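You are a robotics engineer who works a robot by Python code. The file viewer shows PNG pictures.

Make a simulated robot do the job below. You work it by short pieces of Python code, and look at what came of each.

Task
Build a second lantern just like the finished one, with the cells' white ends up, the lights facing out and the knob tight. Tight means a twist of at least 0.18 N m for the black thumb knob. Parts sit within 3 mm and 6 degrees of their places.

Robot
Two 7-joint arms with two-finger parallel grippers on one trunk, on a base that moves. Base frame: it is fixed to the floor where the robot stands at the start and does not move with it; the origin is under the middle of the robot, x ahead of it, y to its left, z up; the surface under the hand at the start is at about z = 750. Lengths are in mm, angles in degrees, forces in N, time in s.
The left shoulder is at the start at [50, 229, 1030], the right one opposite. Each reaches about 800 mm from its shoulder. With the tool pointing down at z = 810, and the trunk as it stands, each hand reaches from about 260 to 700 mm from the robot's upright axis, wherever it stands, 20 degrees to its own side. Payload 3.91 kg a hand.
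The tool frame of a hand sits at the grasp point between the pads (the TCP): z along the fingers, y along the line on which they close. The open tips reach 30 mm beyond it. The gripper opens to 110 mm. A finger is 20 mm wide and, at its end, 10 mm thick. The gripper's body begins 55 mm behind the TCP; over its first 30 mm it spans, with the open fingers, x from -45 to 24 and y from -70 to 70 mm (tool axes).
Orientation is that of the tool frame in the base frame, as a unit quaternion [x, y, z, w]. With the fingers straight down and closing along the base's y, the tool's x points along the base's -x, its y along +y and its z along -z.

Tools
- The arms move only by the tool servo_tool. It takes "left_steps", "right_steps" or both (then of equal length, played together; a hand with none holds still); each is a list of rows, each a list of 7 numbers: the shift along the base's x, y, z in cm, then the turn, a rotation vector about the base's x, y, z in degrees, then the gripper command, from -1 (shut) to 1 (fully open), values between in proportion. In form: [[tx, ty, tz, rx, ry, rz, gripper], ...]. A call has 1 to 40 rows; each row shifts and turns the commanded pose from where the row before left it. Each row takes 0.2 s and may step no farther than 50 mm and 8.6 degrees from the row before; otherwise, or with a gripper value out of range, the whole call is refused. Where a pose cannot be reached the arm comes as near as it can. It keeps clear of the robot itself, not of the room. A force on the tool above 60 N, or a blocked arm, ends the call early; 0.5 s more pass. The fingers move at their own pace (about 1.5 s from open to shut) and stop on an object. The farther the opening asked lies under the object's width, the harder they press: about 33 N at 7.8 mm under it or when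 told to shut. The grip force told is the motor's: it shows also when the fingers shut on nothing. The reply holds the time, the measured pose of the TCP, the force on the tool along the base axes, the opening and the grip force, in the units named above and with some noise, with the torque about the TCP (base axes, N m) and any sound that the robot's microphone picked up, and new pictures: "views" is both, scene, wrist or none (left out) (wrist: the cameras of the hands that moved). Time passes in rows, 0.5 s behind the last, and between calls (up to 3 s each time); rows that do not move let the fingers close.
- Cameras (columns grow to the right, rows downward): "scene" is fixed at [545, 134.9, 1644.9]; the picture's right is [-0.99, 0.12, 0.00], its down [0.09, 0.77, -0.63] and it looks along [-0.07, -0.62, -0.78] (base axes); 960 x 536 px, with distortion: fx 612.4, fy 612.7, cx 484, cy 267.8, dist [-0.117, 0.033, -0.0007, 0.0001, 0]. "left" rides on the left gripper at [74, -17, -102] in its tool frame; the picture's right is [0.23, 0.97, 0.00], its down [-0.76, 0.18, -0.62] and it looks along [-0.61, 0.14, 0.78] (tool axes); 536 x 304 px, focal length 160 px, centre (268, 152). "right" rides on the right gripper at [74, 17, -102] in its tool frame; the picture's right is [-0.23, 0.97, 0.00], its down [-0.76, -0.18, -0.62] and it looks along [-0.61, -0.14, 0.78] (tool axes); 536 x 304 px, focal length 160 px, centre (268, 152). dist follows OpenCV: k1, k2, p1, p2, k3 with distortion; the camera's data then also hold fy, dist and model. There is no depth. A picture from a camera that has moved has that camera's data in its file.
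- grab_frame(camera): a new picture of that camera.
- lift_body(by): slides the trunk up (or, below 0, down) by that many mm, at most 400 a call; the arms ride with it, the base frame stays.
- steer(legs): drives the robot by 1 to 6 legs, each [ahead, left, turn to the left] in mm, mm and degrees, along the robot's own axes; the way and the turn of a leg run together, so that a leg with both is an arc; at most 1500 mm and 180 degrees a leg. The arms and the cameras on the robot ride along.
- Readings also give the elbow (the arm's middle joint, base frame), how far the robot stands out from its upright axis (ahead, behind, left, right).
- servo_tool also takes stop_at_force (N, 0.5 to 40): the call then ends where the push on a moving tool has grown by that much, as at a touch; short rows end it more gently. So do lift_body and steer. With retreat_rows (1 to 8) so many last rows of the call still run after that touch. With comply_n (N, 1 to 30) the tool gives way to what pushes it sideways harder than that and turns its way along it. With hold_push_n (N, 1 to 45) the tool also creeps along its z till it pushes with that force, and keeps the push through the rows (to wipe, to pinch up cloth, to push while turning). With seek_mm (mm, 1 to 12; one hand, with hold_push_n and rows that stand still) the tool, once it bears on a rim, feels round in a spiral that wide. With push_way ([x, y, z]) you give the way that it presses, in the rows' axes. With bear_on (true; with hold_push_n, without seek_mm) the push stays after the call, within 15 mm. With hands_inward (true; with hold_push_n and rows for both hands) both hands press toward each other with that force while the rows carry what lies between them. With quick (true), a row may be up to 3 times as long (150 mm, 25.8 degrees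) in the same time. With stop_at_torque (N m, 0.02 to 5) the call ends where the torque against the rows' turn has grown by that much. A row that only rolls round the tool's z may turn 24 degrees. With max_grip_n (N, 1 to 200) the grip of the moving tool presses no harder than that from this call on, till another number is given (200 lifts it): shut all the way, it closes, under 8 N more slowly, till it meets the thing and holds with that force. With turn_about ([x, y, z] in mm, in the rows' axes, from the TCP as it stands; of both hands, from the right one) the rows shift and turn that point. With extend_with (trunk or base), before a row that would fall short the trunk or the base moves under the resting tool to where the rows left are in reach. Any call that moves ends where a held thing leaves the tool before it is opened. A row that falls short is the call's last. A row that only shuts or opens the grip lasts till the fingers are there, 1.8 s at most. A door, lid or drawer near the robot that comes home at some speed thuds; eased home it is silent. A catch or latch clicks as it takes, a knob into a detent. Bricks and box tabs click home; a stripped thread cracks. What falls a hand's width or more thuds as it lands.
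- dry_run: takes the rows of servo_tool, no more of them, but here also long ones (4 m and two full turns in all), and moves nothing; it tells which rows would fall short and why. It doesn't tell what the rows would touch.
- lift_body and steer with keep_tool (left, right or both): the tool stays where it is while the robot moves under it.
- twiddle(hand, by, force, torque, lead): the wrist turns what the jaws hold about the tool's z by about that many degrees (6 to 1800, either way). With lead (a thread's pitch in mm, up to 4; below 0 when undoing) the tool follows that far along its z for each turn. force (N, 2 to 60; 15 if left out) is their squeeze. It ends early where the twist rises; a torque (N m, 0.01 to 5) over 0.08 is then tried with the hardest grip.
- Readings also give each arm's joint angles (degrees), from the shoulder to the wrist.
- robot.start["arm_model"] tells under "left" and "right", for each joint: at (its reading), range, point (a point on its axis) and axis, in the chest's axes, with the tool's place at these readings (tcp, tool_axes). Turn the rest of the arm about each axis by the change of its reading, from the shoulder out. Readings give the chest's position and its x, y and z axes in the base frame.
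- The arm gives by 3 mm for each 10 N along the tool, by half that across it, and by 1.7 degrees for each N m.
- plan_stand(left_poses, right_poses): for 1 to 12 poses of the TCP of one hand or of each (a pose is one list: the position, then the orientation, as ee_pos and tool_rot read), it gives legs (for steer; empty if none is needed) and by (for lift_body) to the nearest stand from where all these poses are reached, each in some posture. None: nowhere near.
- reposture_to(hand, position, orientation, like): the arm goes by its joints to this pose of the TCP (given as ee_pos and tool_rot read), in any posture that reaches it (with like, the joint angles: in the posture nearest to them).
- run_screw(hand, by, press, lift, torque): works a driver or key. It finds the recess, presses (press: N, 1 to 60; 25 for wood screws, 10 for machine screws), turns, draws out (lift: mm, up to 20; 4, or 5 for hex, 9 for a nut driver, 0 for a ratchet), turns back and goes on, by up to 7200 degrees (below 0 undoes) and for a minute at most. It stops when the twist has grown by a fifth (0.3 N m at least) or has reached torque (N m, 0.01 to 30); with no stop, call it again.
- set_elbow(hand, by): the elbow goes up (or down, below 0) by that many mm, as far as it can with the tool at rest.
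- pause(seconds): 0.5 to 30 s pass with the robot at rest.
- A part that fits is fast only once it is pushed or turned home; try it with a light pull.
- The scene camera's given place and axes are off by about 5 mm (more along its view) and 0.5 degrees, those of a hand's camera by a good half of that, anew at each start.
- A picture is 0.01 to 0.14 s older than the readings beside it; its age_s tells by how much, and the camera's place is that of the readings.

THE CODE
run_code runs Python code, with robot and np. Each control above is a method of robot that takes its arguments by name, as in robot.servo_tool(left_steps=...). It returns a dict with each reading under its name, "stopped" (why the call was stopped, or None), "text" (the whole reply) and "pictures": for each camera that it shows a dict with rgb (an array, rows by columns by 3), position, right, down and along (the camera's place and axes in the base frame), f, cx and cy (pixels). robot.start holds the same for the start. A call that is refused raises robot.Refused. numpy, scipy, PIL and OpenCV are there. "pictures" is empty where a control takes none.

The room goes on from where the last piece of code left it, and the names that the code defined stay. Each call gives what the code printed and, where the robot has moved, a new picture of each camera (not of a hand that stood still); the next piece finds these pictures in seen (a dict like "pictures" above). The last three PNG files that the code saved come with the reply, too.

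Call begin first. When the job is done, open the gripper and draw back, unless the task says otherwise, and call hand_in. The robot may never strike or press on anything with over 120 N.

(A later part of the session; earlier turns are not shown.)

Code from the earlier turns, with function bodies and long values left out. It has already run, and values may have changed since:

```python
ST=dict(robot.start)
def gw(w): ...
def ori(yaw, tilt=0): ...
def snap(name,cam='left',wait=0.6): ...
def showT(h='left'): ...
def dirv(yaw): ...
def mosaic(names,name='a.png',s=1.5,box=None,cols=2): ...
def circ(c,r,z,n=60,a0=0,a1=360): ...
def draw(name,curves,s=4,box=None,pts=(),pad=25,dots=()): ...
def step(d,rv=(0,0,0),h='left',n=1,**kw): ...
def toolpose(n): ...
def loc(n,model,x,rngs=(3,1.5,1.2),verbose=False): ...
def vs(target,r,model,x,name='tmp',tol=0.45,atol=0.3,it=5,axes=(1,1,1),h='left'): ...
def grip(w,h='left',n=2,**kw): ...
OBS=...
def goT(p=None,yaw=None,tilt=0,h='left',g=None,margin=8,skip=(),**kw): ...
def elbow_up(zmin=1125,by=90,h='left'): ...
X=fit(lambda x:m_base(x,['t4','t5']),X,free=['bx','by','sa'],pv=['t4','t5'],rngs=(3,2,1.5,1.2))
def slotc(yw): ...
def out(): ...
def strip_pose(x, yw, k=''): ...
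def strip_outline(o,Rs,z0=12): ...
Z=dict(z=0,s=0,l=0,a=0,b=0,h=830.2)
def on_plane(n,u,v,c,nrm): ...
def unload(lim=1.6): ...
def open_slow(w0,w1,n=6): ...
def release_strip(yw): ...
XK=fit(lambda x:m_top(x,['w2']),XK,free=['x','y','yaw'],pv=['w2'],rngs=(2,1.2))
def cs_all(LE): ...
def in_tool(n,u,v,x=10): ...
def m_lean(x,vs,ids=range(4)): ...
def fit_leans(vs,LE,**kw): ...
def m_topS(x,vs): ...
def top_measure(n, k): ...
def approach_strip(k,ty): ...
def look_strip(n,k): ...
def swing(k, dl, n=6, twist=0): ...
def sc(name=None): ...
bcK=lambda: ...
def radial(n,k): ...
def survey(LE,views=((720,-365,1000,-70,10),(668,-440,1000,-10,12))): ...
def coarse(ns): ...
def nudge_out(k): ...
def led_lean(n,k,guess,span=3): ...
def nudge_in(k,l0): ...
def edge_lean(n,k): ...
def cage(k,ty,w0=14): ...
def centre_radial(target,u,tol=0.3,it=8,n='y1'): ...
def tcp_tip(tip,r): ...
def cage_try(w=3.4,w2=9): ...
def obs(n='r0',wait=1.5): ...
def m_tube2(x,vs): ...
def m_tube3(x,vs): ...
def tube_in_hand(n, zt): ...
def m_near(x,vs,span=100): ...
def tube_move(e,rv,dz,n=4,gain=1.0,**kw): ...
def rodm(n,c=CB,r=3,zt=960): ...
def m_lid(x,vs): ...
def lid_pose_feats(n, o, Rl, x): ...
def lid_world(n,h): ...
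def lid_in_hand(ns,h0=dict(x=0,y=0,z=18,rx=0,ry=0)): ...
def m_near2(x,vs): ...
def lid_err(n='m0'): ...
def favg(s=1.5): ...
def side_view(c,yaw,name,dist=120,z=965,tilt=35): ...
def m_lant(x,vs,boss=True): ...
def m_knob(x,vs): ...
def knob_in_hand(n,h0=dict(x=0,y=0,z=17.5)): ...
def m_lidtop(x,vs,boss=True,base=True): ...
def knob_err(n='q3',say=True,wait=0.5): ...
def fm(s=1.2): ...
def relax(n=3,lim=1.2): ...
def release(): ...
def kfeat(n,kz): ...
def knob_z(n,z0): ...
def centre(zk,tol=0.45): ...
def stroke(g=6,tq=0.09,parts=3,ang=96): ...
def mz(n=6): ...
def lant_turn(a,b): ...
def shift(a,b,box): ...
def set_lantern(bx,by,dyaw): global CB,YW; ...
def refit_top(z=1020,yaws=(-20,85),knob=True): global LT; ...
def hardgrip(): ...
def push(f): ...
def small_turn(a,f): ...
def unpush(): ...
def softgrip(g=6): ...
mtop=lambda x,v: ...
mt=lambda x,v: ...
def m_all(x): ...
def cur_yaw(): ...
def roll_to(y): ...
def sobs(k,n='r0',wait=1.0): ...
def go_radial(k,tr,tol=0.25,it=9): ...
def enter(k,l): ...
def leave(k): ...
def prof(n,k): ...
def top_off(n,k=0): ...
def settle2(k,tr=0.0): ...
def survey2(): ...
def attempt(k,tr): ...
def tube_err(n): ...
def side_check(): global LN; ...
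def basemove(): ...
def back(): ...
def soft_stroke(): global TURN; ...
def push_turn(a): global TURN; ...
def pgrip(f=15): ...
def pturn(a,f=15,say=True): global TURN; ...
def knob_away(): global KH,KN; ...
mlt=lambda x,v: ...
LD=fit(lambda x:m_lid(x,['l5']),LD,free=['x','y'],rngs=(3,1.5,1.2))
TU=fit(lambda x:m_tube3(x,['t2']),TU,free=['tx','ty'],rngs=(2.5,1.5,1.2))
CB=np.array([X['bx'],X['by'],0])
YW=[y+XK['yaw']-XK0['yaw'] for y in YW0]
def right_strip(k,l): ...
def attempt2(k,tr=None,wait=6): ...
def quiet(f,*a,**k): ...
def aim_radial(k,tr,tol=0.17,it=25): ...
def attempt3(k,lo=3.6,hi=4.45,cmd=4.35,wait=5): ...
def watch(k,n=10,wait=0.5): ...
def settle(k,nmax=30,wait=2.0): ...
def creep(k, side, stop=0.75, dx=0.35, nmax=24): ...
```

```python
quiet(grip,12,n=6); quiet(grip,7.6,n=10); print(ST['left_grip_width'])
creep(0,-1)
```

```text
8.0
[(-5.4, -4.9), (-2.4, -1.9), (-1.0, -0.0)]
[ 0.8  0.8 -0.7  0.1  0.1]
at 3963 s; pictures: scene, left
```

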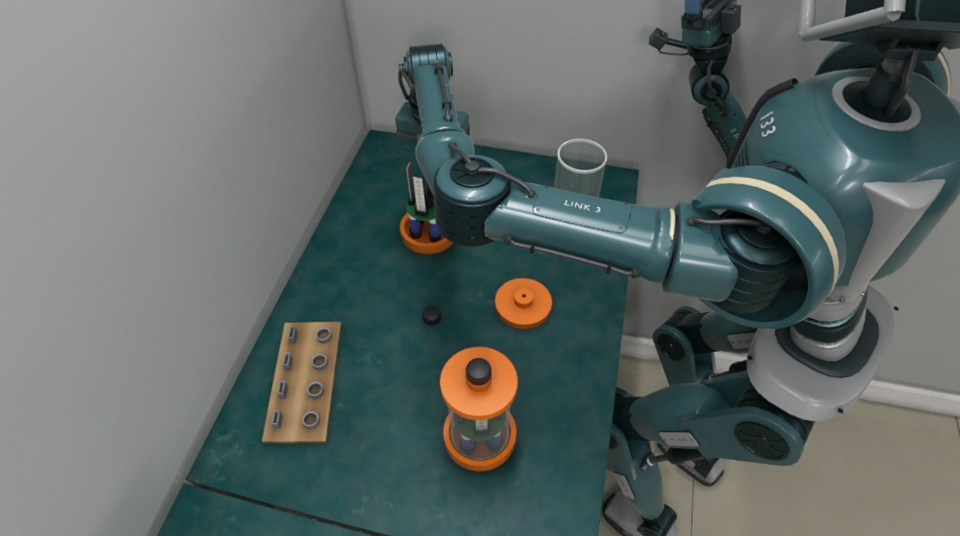

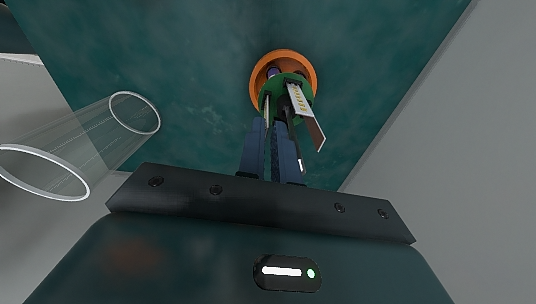

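```python
print(watch(0,16,1.3))
```

```text
[ 0.8 -0.6 -0.6  0.7  0.7 -0.   0.1  0.8  0.7  0.7 -0.  -0.7  0.1  0.1
 -0.7  0.1]
at 3985 s; pictures: scene
```

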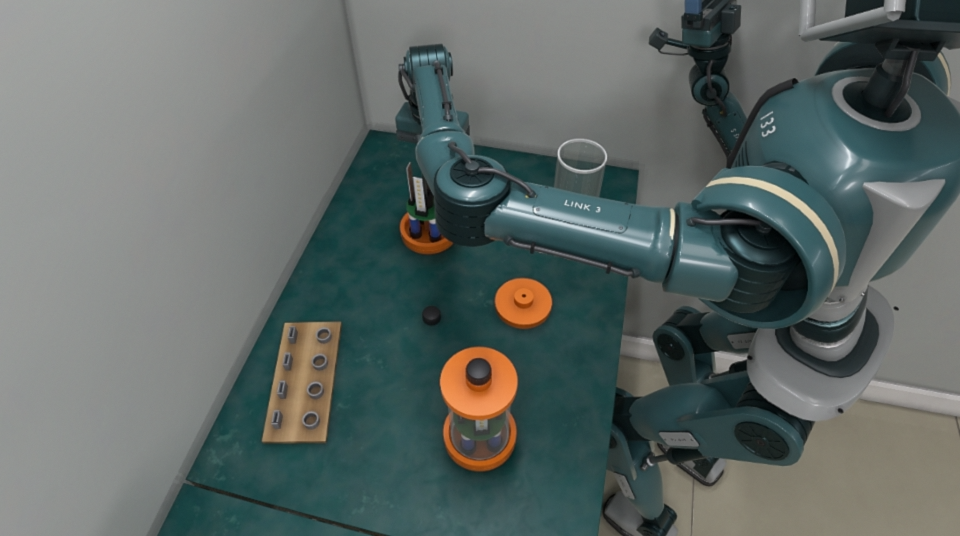

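```python
k=0; u=dirv(YW[k])
step(0.4*u+[0,0,1.0],n=6)
print(sobs(0,'r1')); print(watch(0,10,1.1))
```

```text
tool 1.92 lat 0.7 z 940.5 w 8.0 | foot 0.20 top 0.70
(np.float64(1.9205906888122957), 8.0, np.float64(0.2), np.float64(0.7))
[0.7 0.7 0.7 0.7 0.7 0.7 0.7 0.7 0.7 0.7]
at 3998 s; pictures: scene
```

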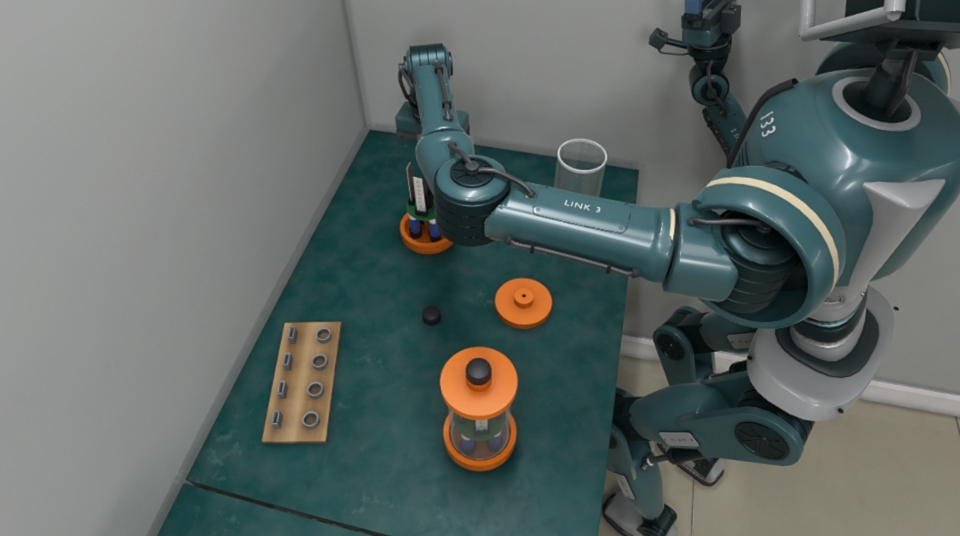

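```python
quiet(grip,11.2,n=7); w_=watch(0,4,1.2); print(ST['left_grip_width'],w_)
mosaic([draw('r1',[strip_outline(*strip_pose(Z,YW[j])) for j in range(4)],9,(245,75,335,160))],out(),cols=1)
if np.abs(w_).max()<1.3:
    step([0,0,16],n=4); step([0,0,56],n=6); grip(14,n=1,max_grip_n=200)
    XL=survey2(); print(XL)
```

```text
10.9 [0.7 0.7 0.7 0.7]
left T [ 723.22 -449.84 1014.1 ] yaw -93.5 tilt -0.1 roll 0.1 F [-0.28 -0.42  0.5 ] M [-0.01 -0.01 -0.02] w 13.9 gf 0.1 el [ 588. -182. 1178.] q [ 98.  29. -92.  66.  96. -95. -26.] 
0 yaw -3 lean 0.5 side -0.2 twist 0.5 foot -0.0 0.2 z 830.2 | middle in 0.3 top in 0.7 lat 0.5
1 yaw 87 lean 0.2 side 0.2 twist -1.7 foot 0.2 -0.1 z 830.3 | middle in 0.4 top in 0.5 lat -0.5
2 yaw 177 lean 0.1 side -0.1 twist -0.3 foot -0.0 -0.0 z 830.2 | middle in 0.0 top in 0.1 lat 0.2
3 yaw -93 lean 0.1 side -0.2 twist -0.9 foot -0.0 -0.1 z 830.3 | middle in 0.0 top in 0.1 lat 0.2
{'z0': np.float64(0.4985271019558051), 's0': np.float64(-0.19989991097922719), 'l0': np.float64(0.4763268836362908), 'a0': np.float64(-0.04909705094445415), 'b0': np.float64(0.22142907493560052), 'h0': np.float64(830.217078949834), 'z1': np.float64(-1.6841631420831062), 's1': np.float64(0.21981862994009976), 'l1': np.float64(0.2143810692378007), 'a1': np.float64(0.19318292890278893), 'b1': np.float64(-0.10165440977426736), 'h1': np.float64(830.3105900164616), 'z2': np.float64(-0.3423272997872125), 's2': np.float64(-0.11723464209679418), 'l2': np.float64(0.0716239567116809), 'a2': np.float64(-0.03579411052330108), 'b2': np.float64(-0.0001266490221445511), 'h2': np.float64(830.1738453209219), 'z3': np.float64(-0.879325465109561), 's3': np.float64(-0.22316836823774114), 'l3': np.float64(0.09809478343795246), 'a3': np.float64(-0.04576723265390642), 'b3': np.float64(-0.1441694687165128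), 'h3': np.float64(830.3221283138379)}
at 4013 s; pictures: scene, left, v122.png, v123.png
```

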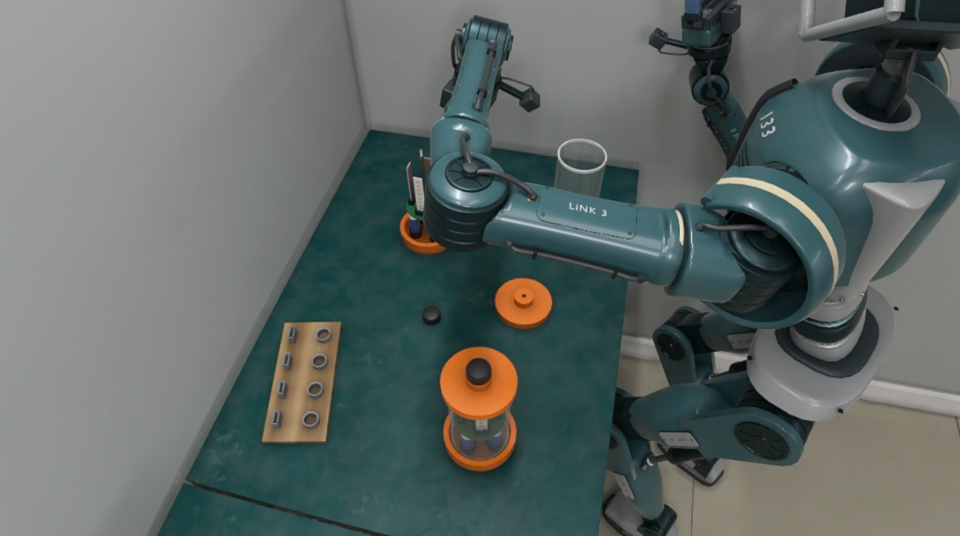

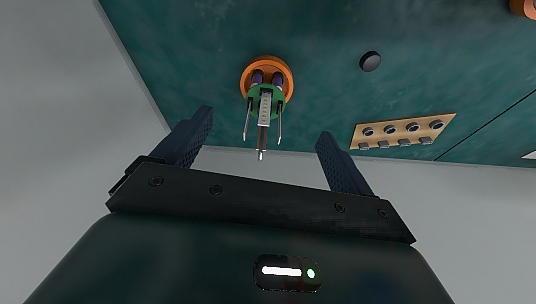

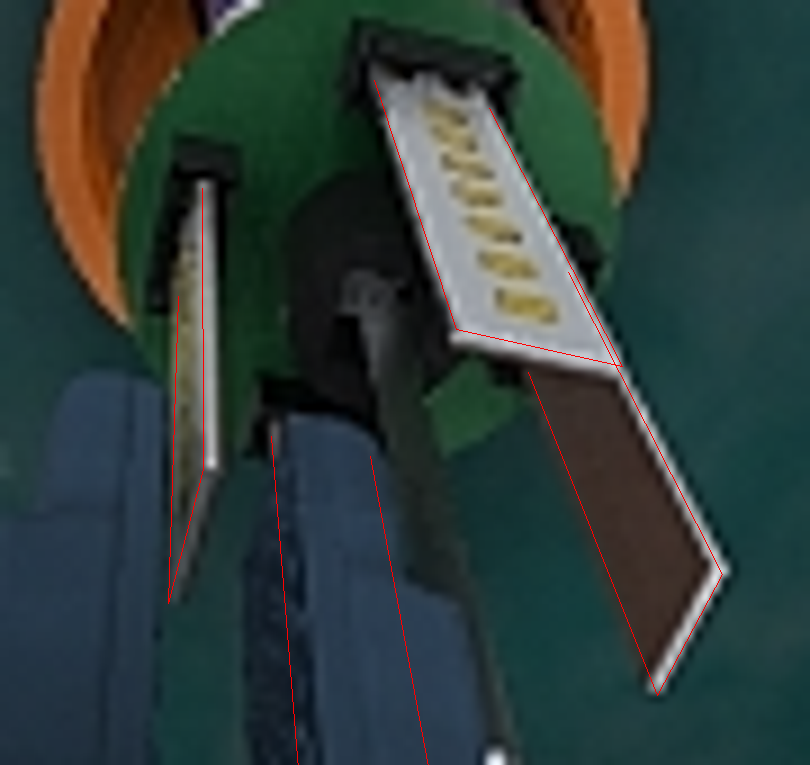

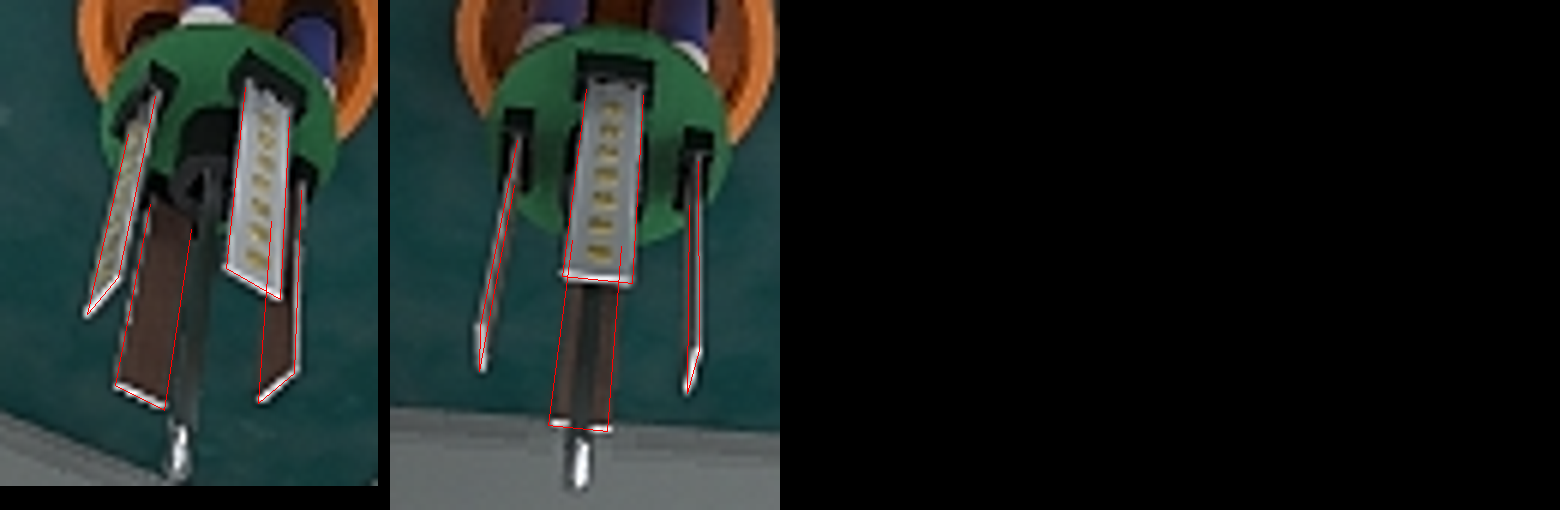

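```python
goT([600,-470,1020],-60,0,g=1,max_grip_n=200)
goT([TU['tx'],TU['ty'],968],-60,0,skip=('tube',))
p,r=vs([TU['tx'],TU['ty'],968],ori(-60,0),m_tube3,TU,'t5',tol=0.7,atol=0.4,it=4,axes=(1,1,0))
showT()
mosaic([draw('t5',[circ((TU['tx'],TU['ty']),TU['tr'],TU['tz'],60),circ((TU['tx'],TU['ty']),TU['tr'],TU['t0'],60)],4,pad=20)],out(),cols=1)
```

```text
left T [ 599.37 -470.44 1020.1 ] yaw -59.8 tilt 0.0 roll 0.0 F [0.18 0.7  0.2 ] M [-0.    0.01  0.03] w 109.9 gf 0.1 el [ 590. -173. 1181.] q [ 99.  31. -90.  93.  98. -95.  32.] 
left T [ 479.92 -554.44  966.5 ] yaw -60.3 tilt -0.1 roll -0.2 F [ 0.35 -0.41 -0.5 ] M [0.   0.02 0.01] w 109.9 gf 0.0 el [ 572. -268. 1160.] q [ 94.  13. -92.  95.  94. -89.  51.] 
  vs [-0.19  3.59  0.  ] [ 0.1 -0.   0.1] dp [ 0.11  0.78 -1.13]
  vs [ 0.58 -0.14  0.  ] [0.02 0.01 0.15] dp [0.49 0.05 0.1 ]
left T [ 479.31 -549.67  966.5 ] yaw -60.1 tilt 0.1 roll -0.1 F [-0.15 -0.48 -0.6 ] M [0.01 0.   0.02] w 109.9 gf 0.1 el [ 570. -264. 1158.] q [ 95.  14. -92.  96.  94. -89.  52.]
at 4018 s; pictures: scene, left, v124.png
```

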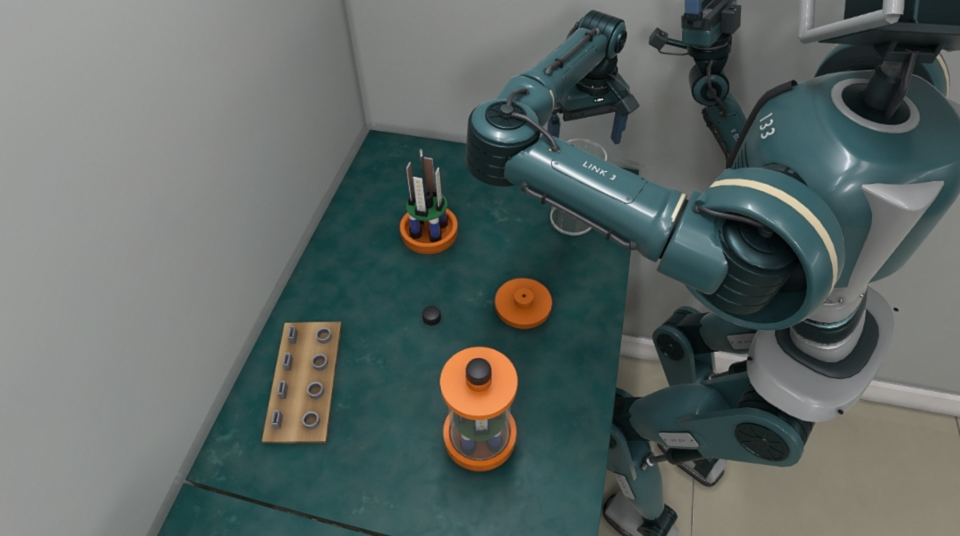

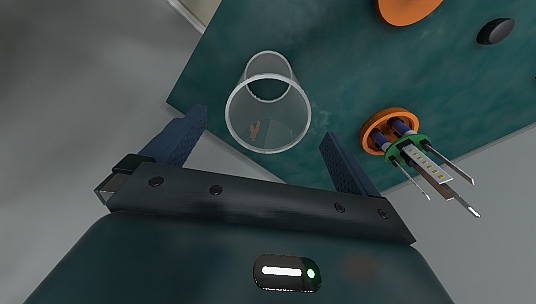

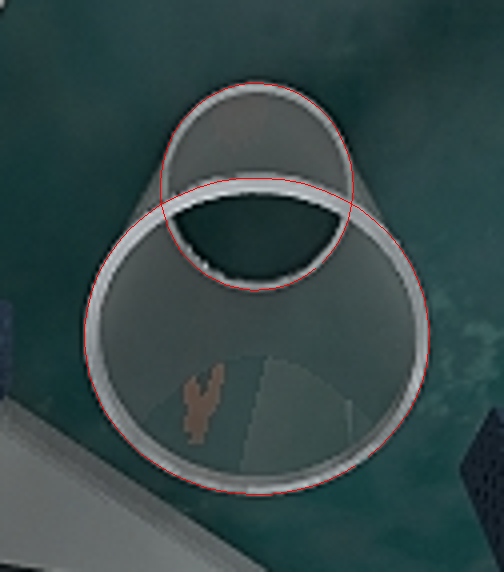

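```python
o=step([0,0,912-p[2]],n=10,stop_at_force=4); assert not o['stopped']
p,r=vs([TU['tx'],TU['ty'],912],ori(-60,0),m_tube3,TU,'t6',tol=0.5,atol=0.3,it=5,axes=(1,1,0))
grip(96,n=4); grip(0,n=8,max_grip_n=20)
snap('t6'); p,r=loc('t6',lambda x:m_tube3(x,['t6']),TU); print(p)
step([0,0,15],n=4); snap('t7',wait=0.7); showT()
TH_,F=tube_in_hand('t7',p[2]-918.06); ZB=p[2]-752; print(TH_,ZB)
mosaic([draw('t7',[f[1] for f in F],4,pad=20)],out(),cols=1)
```

```text
vs [-0.78 -0.83 -0.  ] [ 0.05 -0.16  0.13] dp [-0.08  0.09  0.11]
  vs [ 0.28 -0.6  -0.  ] [ 0.04 -0.1   0.19] dp [1.38 0.69 1.31]
  vs [-0.89  0.12 -0.  ] [ 0.08 -0.13  0.14] dp [-0.    0.07  0.18]
  vs [ 0.18  0.35 -0.  ] [ 0.09 -0.04  0.21] dp [ 0.38  0.34 -0.19]
left T [ 481.31 -549.93  913.  ] yaw -59.7 tilt -0.1 roll -0.1 F [ 0.45 -0.37  0.4 ] M [-0.01  0.02  0.  ] w 95.8 gf 0.1 el [ 573. -266. 1135.] q [ 90.  14. -96.  96.  89. -84.  52.] 
left T [ 481.5  -549.86  913.1 ] yaw -59.6 tilt -0.1 roll -0.1 F [ 1.1   0.49 -0.3 ] M [-0.02 -0.02  0.  ] w 87.8 gf 18.9 el [ 576. -267. 1136.] q [ 90.  14. -96.  96.  89. -84.  52.] 
[ 481.38 -550.46  913.34]
left T [ 478.63 -548.64  927.8 ] yaw -59.6 tilt -0.1 roll -0.1 F [ 0.63  0.33 -0.5 ] M [ 0.03  0.   -0.01] w 87.8 gf 19.9 el [ 573. -262. 1146.] q [ 91.  14. -95.  96.  91. -85.  52.] 
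n 95 mad 0.11 ax=0.28(0.17) ay=-0.15(0.18) bx=0.21(0.19) by=0.28(0.17) z=-4.81(0.40)
{'ax': np.float64(0.27688714932478115), 'ay': np.float64(-0.15031804390889494), 'bx': np.float64(0.2117154569986893), 'by': np.float64(0.2802358456011556), 'z': np.float64(-4.810796547249662)} 161.33968898804414
at 4030 s; pictures: scene, left, v125.png
```

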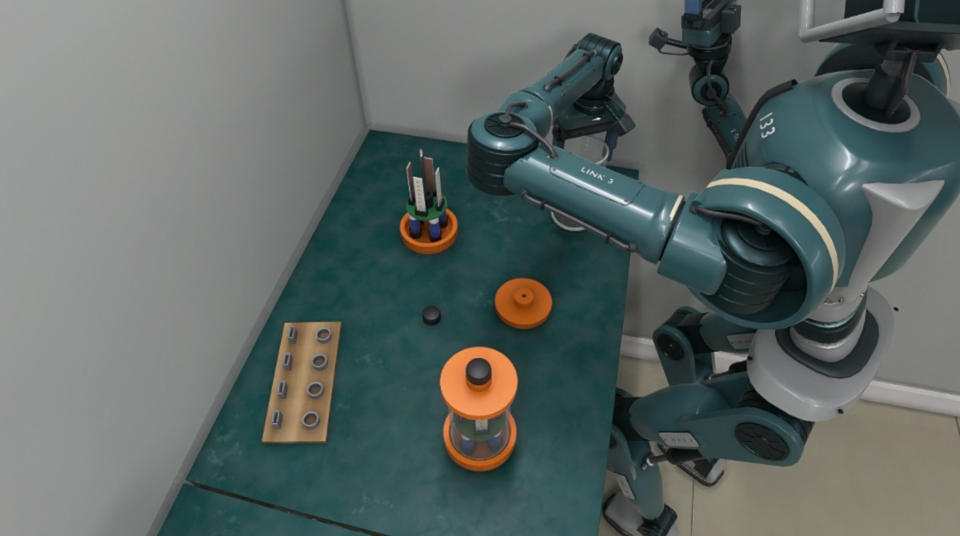

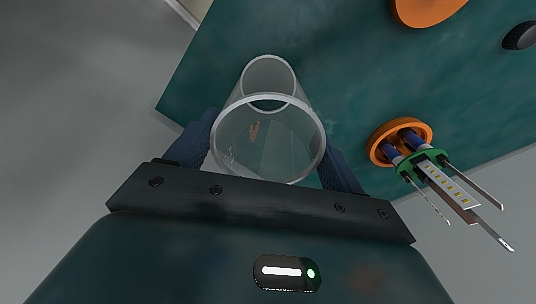

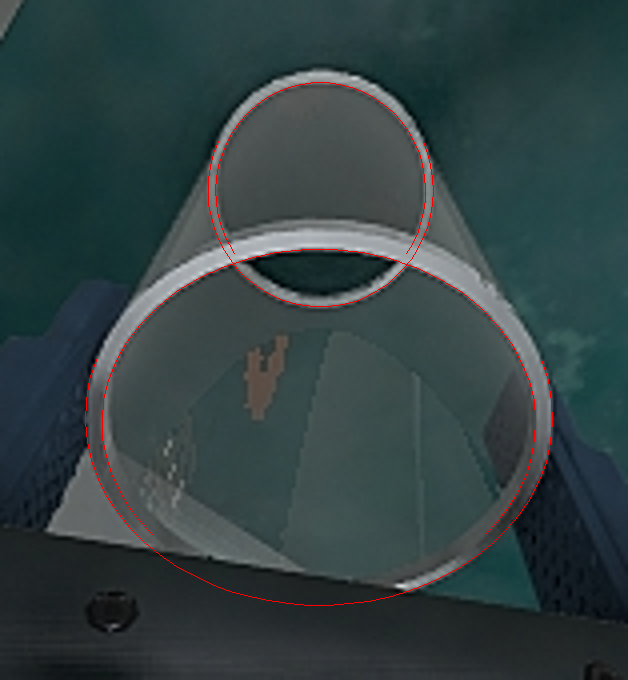

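```python
OBS.pop('tube',None)
goT([560,-480,950],-60,0); goT([600,-455,1150],-60,0); goT([CB[0],CB[1],1150],-60,0)
TT=np.array([(X['bx']+XK['x'])/2,(X['by']+XK['y'])/2,0]); print(TT)
e,rv,b=tube_err('u1')
for i in range(3):
    if np.linalg.norm(e)<0.6 and np.linalg.norm(rv)<0.2: break
    tube_move(e,rv,-3 if i==0 else -1.2); e,rv,b=tube_err('u1')
```

```text
left T [ 562.33 -482.67  950.4 ] yaw -60.1 tilt 0.2 roll 0.3 F [ 0.25  0.19 -1.3 ] M [ 0.02 -0.02  0.01] w 87.8 gf 19.8 el [ 592. -181. 1153.] q [ 93.  29. -94.  99.  92. -87.  39.] 
left T [ 598.57 -455.46 1152.5 ] yaw -60.3 tilt 0.1 roll -0.2 F [ 0.3   1.27 -1.1 ] M [-0.01 -0.   -0.02] w 87.8 gf 19.3 el [ 568. -166. 1255.] q [ 115.   30.  -88.   85.  111. -105.   28.] 
left T [ 748.34 -450.16 1147.3 ] yaw -59.7 tilt -0.1 roll 0.2 F [ 0.09  0.35 -0.7 ] M [-0.03 -0.01  0.03] w 87.8 gf 19.3 el [ 561. -230. 1244.] q [ 111.   18.  -93.   42.  100. -107.   -6.] 
[ 748.21 -451.85    0.  ]
bottom z 985.7 err [ 0.23 -0.65] tilt fix [-0.19  0.28] F [-0.3  0.4 -1.5]
bottom z 983.0 err [-0.55 -1.65] tilt fix [-0.08 -0.19] F [-0.   0.3 -1.4]
bottom z 982.5 err [-1.04 -1.11] tilt fix [-0.24  0.12] F [-0.8  0.1 -1.7]
bottom z 981.4 err [0.6  0.34] tilt fix [ 0.38 -0.23] F [-0.4  0.7 -0.9]
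at 4041 s; pictures: scene, left
```

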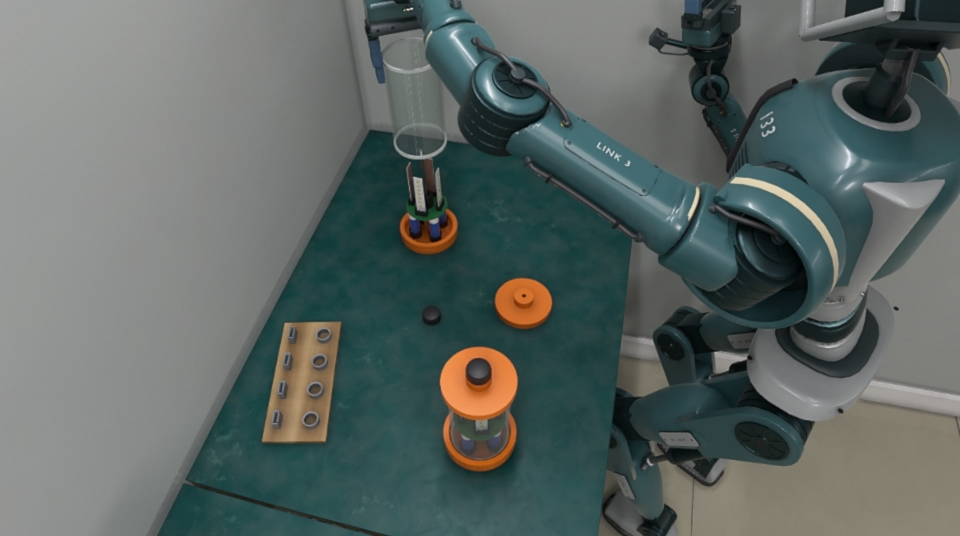

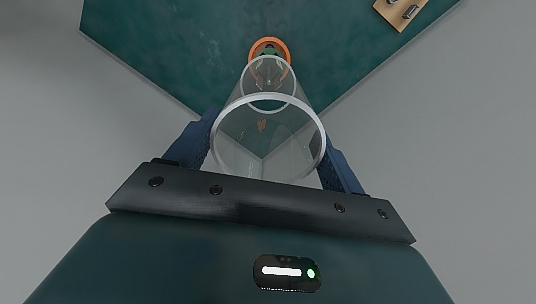

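```python
while b[2]>872:
    tube_move(e,rv,-min(24,b[2]-866),n=6,gain=0.8); e,rv,b=tube_err('u1')
for i in range(5):
    if np.linalg.norm(rv)<0.2: break
    tube_move(e,rv,-1.5,gain=0.8); e,rv,b=tube_err('u1')
showT()
```

```text
bottom z 958.0 err [0.22 0.03] tilt fix [-0.2   0.28] F [-0.9  1.2 -2.1]
bottom z 933.2 err [-0.21 -1.46] tilt fix [-0.17  0.21] F [-0.2  0.7 -1. ]
bottom z 909.4 err [-0.33  0.2 ] tilt fix [-0.02 -0.25] F [ 0.1 -0.6 -1.8]
bottom z 886.0 err [-0.2 -0.5] tilt fix [-0.01 -0.27] F [ 0.3 -0.3 -0.8]
bottom z 865.4 err [0.8  1.05] tilt fix [0.12 0.12] F [-0.4 -0.4 -1. ]
left T [ 746.86 -450.78 1026.4 ] yaw -59.8 tilt 0.1 roll -0.2 F [-0.37 -0.45 -1.  ] M [ 0.02 -0.03  0.01] w 87.8 gf 19.7 el [ 583. -200. 1188.] q [100.  26. -94.  57.  98. -94.   1.]
at 4052 s; pictures: scene, left
```

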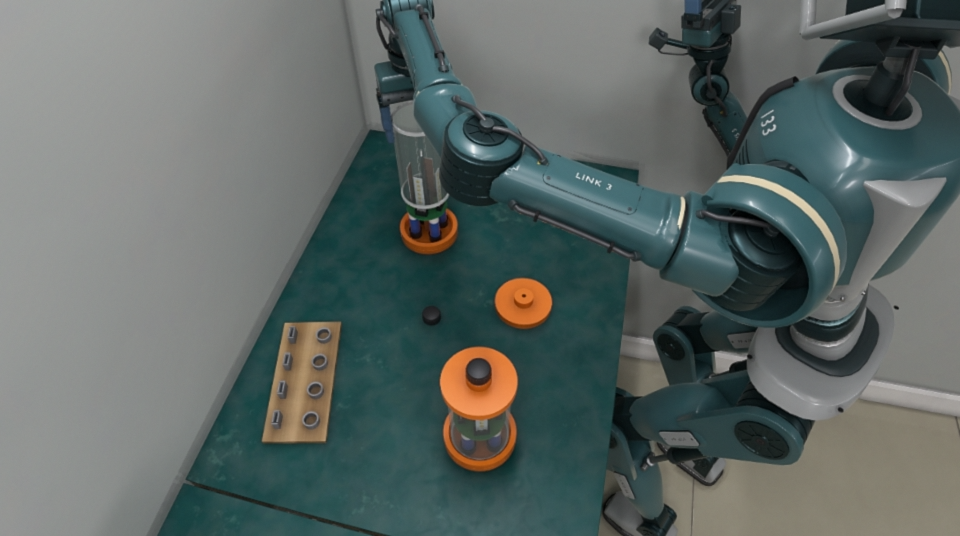

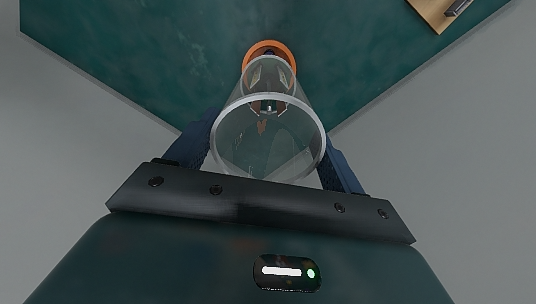

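```python
Z3=np.zeros(3)
tube_move(e,Z3,-12,gain=0.8); e,rv,b=tube_err('u1')
tube_move(e,Z3,-12,gain=0.7); e,rv,b=tube_err('u1')
for i in range(4):
    if np.linalg.norm(e)<0.7: break
    tube_move(e,Z3,-1.3,gain=0.7); e,rv,b=tube_err('u1')
while b[2]>784:
    assert np.linalg.norm(e)<1.9 and np.linalg.norm(rv)<0.6
    tube_move(e,Z3,-min(14,b[2]-779),gain=0.6); e,rv,b=tube_err('u1')
showT()
```

```text
bottom z 853.7 err [-0.11  0.92] tilt fix [0.06 0.07] F [ 0.7  0.  -0.7]
bottom z 839.6 err [ 0.52 -1.07] tilt fix [0.14 0.07] F [-0.2  0.2 -1.2]
bottom z 839.9 err [-0.35  0.22] tilt fix [0.06 0.16] F [ 0.   0.  -1.8]
bottom z 824.9 err [-0.05  0.72] tilt fix [0.07 0.05] F [-0.2  0.3 -1.6]
bottom z 812.0 err [-1.14 -0.  ] tilt fix [0.18 0.05] F [-0.5  0.6 -0.7]
bottom z 798.5 err [-0.01 -0.84] tilt fix [0.15 0.07] F [ 1.3 -0.8 -0.8]
bottom z 784.1 err [-0.43  0.31] tilt fix [0.15 0.15] F [-0.3  0.1 -1.1]
bottom z 779.6 err [0.17 0.39] tilt fix [0.13 0.  ] F [-0.4 -0.3 -1.3]
left T [ 748.97 -449.84  940.8 ] yaw -59.8 tilt 0.1 roll -0.2 F [-0.44 -0.26 -1.3 ] M [ 0.02 -0.02 -0.01] w 87.8 gf 19.2 el [ 591. -195. 1148.] q [ 92.  27. -97.  59.  95. -86.   2.]
at 4066 s; pictures: scene, left
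```

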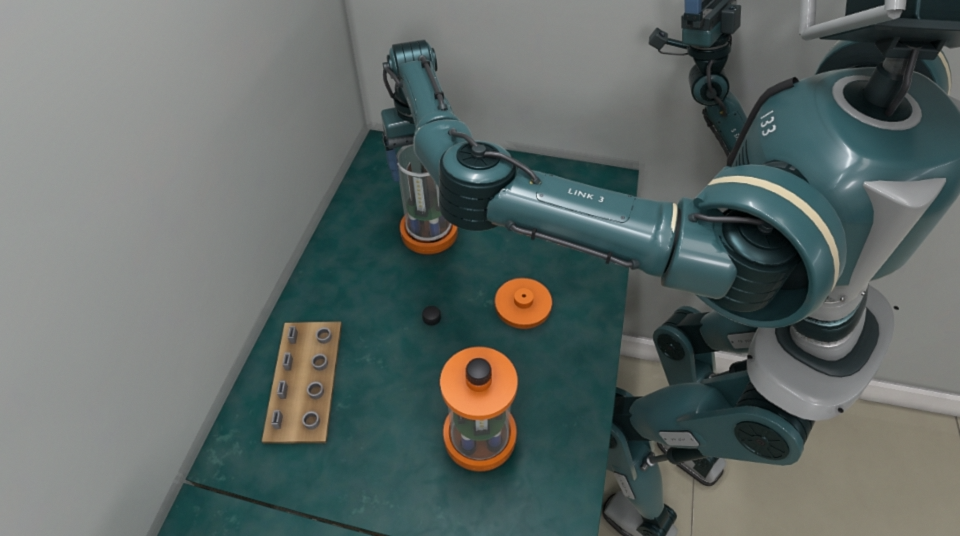

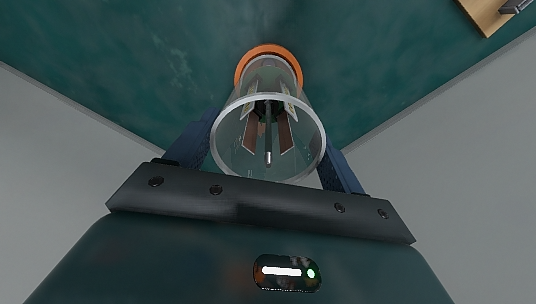

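```python
TT=np.array([X['bx']*0.7+XK['x']*0.3,X['by']*0.7+XK['y']*0.3,0])
tube_move(e,Z3,-11.5,n=6,gain=0.6); e,rv,b=tube_err('u1')
for i in range(5):
    if np.linalg.norm(e)<0.55: break
    tube_move(e,Z3,-1.0 if b[2]>767.5 else 1.0,gain=0.6); e,rv,b=tube_err('u1')
print(fm(1.0))
for i in range(5):
    d=max(1.0,(b[2]-764.6))
    step([e[0]*0.4,e[1]*0.4,-d],n=max(5,int(d*3))); e,rv,b=tube_err('u1'); F,M=fm(1.2); print(F,M)
    if F[2]>-0.45: break
```

```text
bottom z 768.0 err [ 0.02 -1.17] tilt fix [0.15 0.09] F [ 0.2  0.5 -1.6]
bottom z 766.2 err [0.13 0.25] tilt fix [0.09 0.08] F [ 0.2 -0.3 -1.3]
(array([ 0.1,  0.2, -1.3]), array([-0.05, -0.03,  0.  ]))
bottom z 765.4 err [ 0.66 -0.17] tilt fix [0.19 0.07] F [-0.1  0.1 -0.7]
[-0.  -0.  -1.4] [ 0.01 -0.02  0.  ]
bottom z 764.4 err [0.37 0.34] tilt fix [0.07 0.13] F [-0.   0.7 -0.3]
[ 0.2 -0.4 -0.6] [-0.01  0.02  0.  ]
bottom z 764.2 err [0.69 0.37] tilt fix [-0.07  0.14] F [ 1.2  0.9 -0.3]
[ 0.6  0.6 -0.1] [ 0.09 -0.07  0.04]
at 4080 s; pictures: scene, left
```

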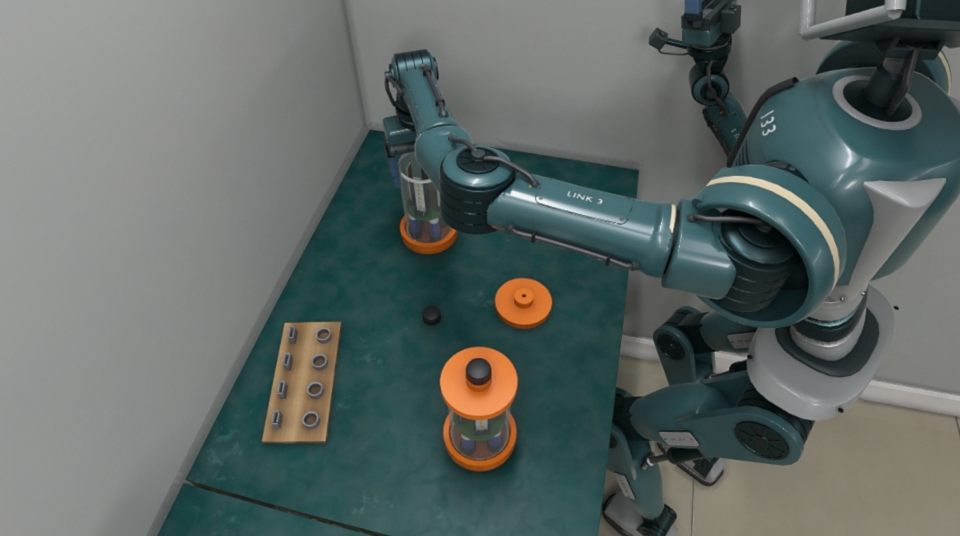

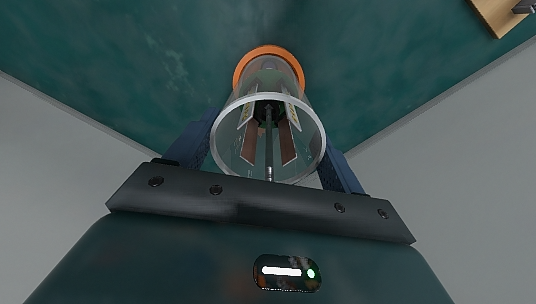

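```python
grip(0,n=4,max_grip_n=3); grip(108,n=10)
step([0,0,20],n=4); step([0,0,65],n=7); grip(108,n=1,max_grip_n=200)
OBS['tube']=(CB[0],CB[1],45,931)
snap('u2'); p,r=loc('u2',lambda x:m_near(x,['u2']),X); print(p)
mosaic([draw('u2',[strip_outline(*strip_pose(Z,YW[j])) for j in range(4)]+[circ(CB[:2],44,930.2,60)],9,pad=8)],out(),cols=1)
```

```text
left T [ 748.55 -451.36  925.  ] yaw -59.7 tilt 0.5 roll -0.0 F [0.08 0.67 0.3 ] M [ 0.06 -0.01  0.01] w 87.8 gf 3.9 el [ 590. -192. 1142.] q [ 90.  27. -97.  60.  94. -84.   2.] 
left T [ 746.92 -450.34  923.5 ] yaw -59.7 tilt 0.6 roll 0.0 F [0.03 0.22 0.3 ] M [-0.01 -0.01  0.02] w 107.9 gf 0.1 el [ 591. -193. 1143.] q [ 90.  27. -97.  60.  94. -84.   3.] 
left T [ 747.52 -452.67 1010.3 ] yaw -59.7 tilt 0.6 roll 0.0 F [ 0.92 -0.21  0.2 ] M [-0.03  0.01  0.01] w 107.9 gf 0.0 el [ 586. -197. 1187.] q [100.  26. -97.  58.  99. -92.   2.] 
[ 746.94 -452.79 1010.11]
at 4088 s; pictures: scene, left, v126.png
```

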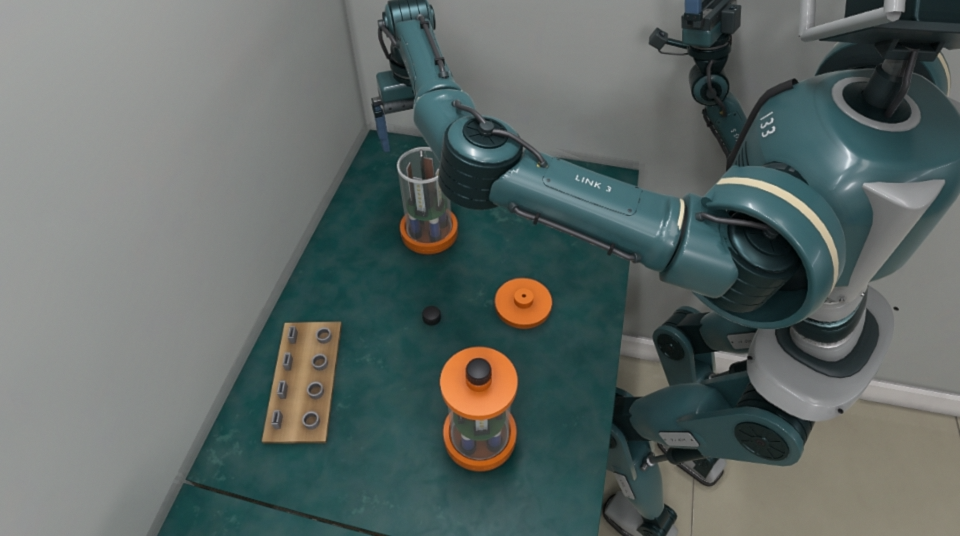

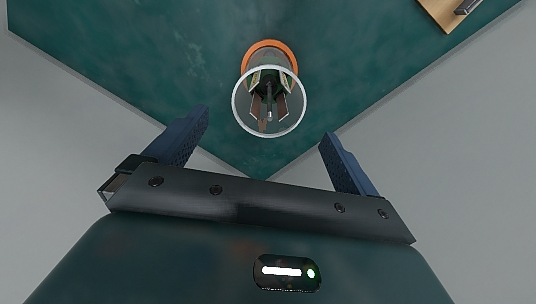

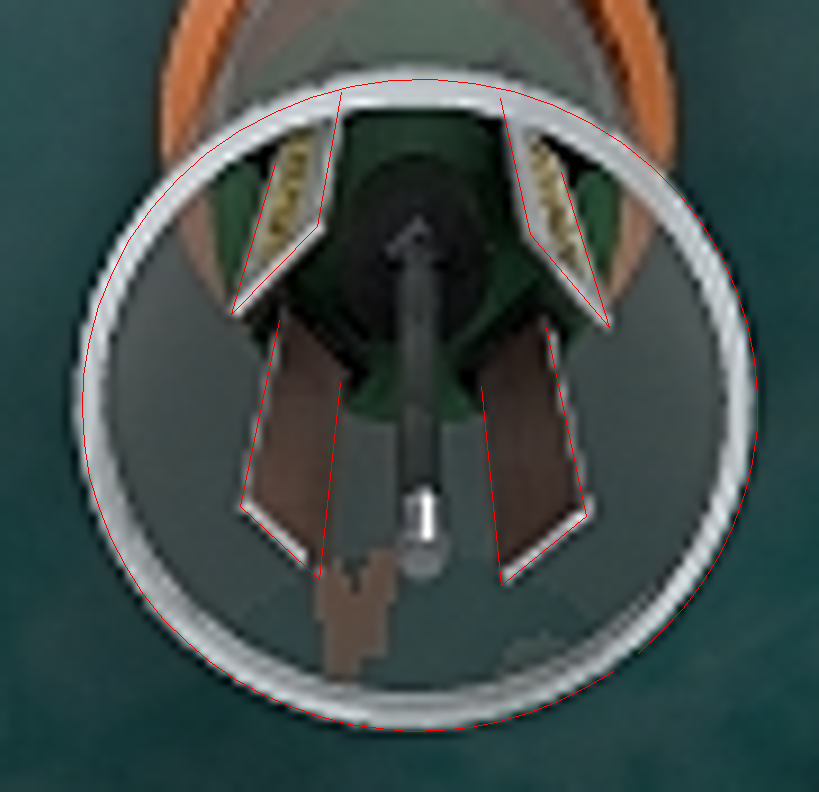

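```python
goT([620,-380,1030],-60,0,g=gw(60)); elbow_up(1150,50)
goT([LD['x'],LD['y'],900],-60,0,g=gw(60)); 
goT([LD['x'],LD['y'],830],-60,0,g=gw(60))
p,r=vs([LD['x'],LD['y'],830],ori(-60,0),m_lid,LD,'l7',tol=0.7,atol=0.3,it=4)
showT()
c=(LD['x'],LD['y'])
mosaic([draw('l7',[circ(c,LD['r'],752+LD['h1'],60),circ(c,LD['br'],752+LD['h2'],40),circ(c,LD['hr'],752+LD['h2'],20)],5,pad=14)],out(),cols=1)
```

```text
left T [ 619.75 -378.86 1028.9 ] yaw -60.0 tilt -0.2 roll 0.1 F [ 0.3  -0.85  0.8 ] M [ 0.03 -0.02  0.  ] w 60.2 gf 0.1 el [ 578.  -85. 1191.] q [104.  47. -93. 103. 101. -95.  25.] 
left T [ 539.48 -322.41  901.4 ] yaw -60.1 tilt -0.2 roll -0.1 F [ 0.11 -0.92  0.1 ] M [-0.02 -0.03  0.  ] w 60.2 gf 0.1 el [ 560.  -29. 1139.] q [  92.   59. -102.  127.   85.  -82.   38.] 
left T [ 538.21 -321.8   828.7 ] yaw -60.2 tilt 0.1 roll -0.1 F [ 0.13 -0.38 -0.3 ] M [ 0.02 -0.06 -0.04] w 60.2 gf 0.1 el [ 566.  -34. 1110.] q [  83.   57. -107.  123.   74.  -73.   39.] 
  vs [ 0.2  -0.1   0.23] [ 0.3  -0.03  0.08] dp [-0.8   0.34 -1.37]
  vs [ 0.09 -0.21  0.17] [ 0.29 -0.03  0.05] dp [-0.77  0.3  -1.41]
  vs [-0.1  -0.03  0.04] [-0.17 -0.24  0.11] dp [ 0.15 -0.02 -0.15]
  vs [1.22 0.44 0.3 ] [-0.38  0.35 -0.3 ] dp [ 0.2  -0.47  0.87]
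  vs [-0.33  0.93  0.2 ] [ 0.21 -0.13  0.21] dp [ 0.21 -0.03  0.83]
left T [ 538.71 -321.73  829.1 ] yaw -60.2 tilt 0.1 roll -0.2 F [ 0.73 -0.27 -0.5 ] M [-0.01  0.02 -0.01] w 60.2 gf 0.1 el [ 565.  -33. 1110.] q [  83.   56. -107.  123.   74.  -73.   39.]
at 4097 s; pictures: scene, left, v127.png
```

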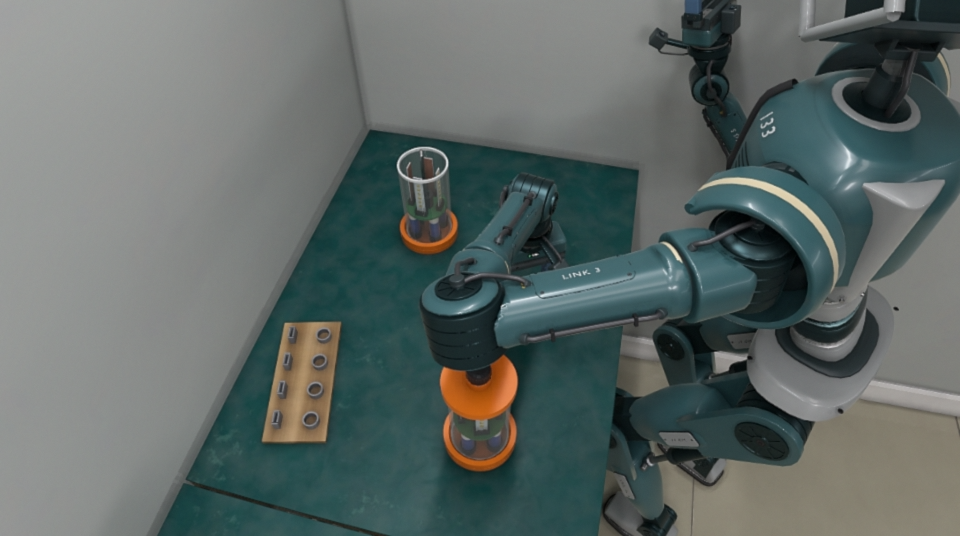

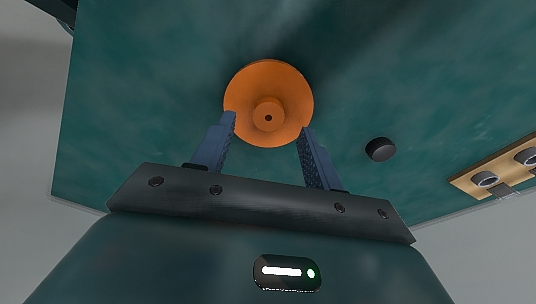

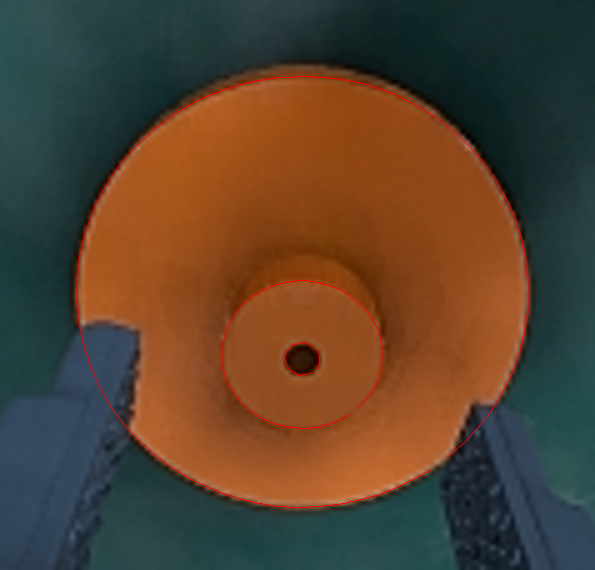

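```python
elbow_up(1125,25); grip(46,n=3)
o=step([0,0,798-p[2]],n=8,stop_at_force=4); assert not o['stopped']
p,r=vs([LD['x'],LD['y'],797],ori(-60,0),m_lid,LD,'l7',tol=0.55,atol=0.45,it=6)
grip(38,n=3); grip(0,n=8,max_grip_n=20)
step([0,0,20],n=4); snap('l8',wait=0.7); showT()
LH=lid_in_hand(['l8']); print(LH)
mosaic([draw('l8',[f[1] for f in lid_pose_feats('l8',*lid_world('l8',LH),LD)],5,pad=14)],out(),cols=1)
```

```text
elbow [ 565.  -33. 1110.] -> [ 571.  -50. 1138.]
left T [ 538.58 -321.67  829.2 ] yaw -60.2 tilt 0.2 roll -0.3 F [-0.92  0.21 -0.2 ] M [-0.01  0.02  0.02] w 46.3 gf 0.1 el [ 571.  -50. 1138.] q [  92.   54. -118.  123.   76.  -68.   40.] 
  vs [-0.55 -0.66 -1.28] [ 0.27 -0.04  0.16] dp [-0.97  0.78  0.27]
  vs [0.02 0.89 0.1 ] [ 0.27 -0.1   0.17] dp [-0.09 -0.6   0.15]
  vs [-0.66 -0.22  0.29] [-0.25 -0.13  0.16] dp [ 0.1  -0.42  0.28]
  vs [-0.72 -0.46  0.14] [ 0.25 -0.04 -0.33] dp [ 0.25  0.63 -0.33]
  vs [1.5  0.1  0.28] [0.13 0.44 0.14] dp [-1.66  0.96  1.11]
  vs [0.19 0.08 0.22] [-0.3 -0.2  0.1] dp [-0.23  0.57  1.37]
left T [ 538.74 -321.82  795.3 ] yaw -60.2 tilt -0.3 roll 0.0 F [-0.9   0.75  0.1 ] M [ 0.02 -0.02  0.01] w 38.4 gf 0.0 el [ 576.  -60. 1128.] q [  90.   52. -121.  120.   73.  -63.   42.] 
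left T [ 538.84 -321.79  795.4 ] yaw -60.1 tilt -0.3 roll 0.0 F [-0.54  0.34 -0.4 ] M [0.01 0.03 0.  ] w 32.7 gf 17.9 el [ 576.  -60. 1128.] q [  90.   52. -121.  120.   73.  -63.   42.] 
left T [ 536.34 -321.92  815.6 ] yaw -60.1 tilt -0.3 roll 0.0 F [-0.76  0.37 -1.  ] M [ 0.04 -0.02  0.01] w 32.7 gf 17.9 el [ 574.  -55. 1137.] q [  92.   53. -120.  122.   75.  -66.   41.] 
n 96 mad 0.18 x=-0.13(0.17) y=-0.07(0.16) z=18.50(0.25) rx=0.03(0.38) ry=-0.64(0.36)
{'x': np.float64(-0.13384071331633066), 'y': np.float64(-0.07067258189306083), 'z': np.float64(18.50222214990958), 'rx': np.float64(0.032819608068956445), 'ry': np.float64(-0.6414631827014227)}
at 4112 s; pictures: scene, left, v128.png
```

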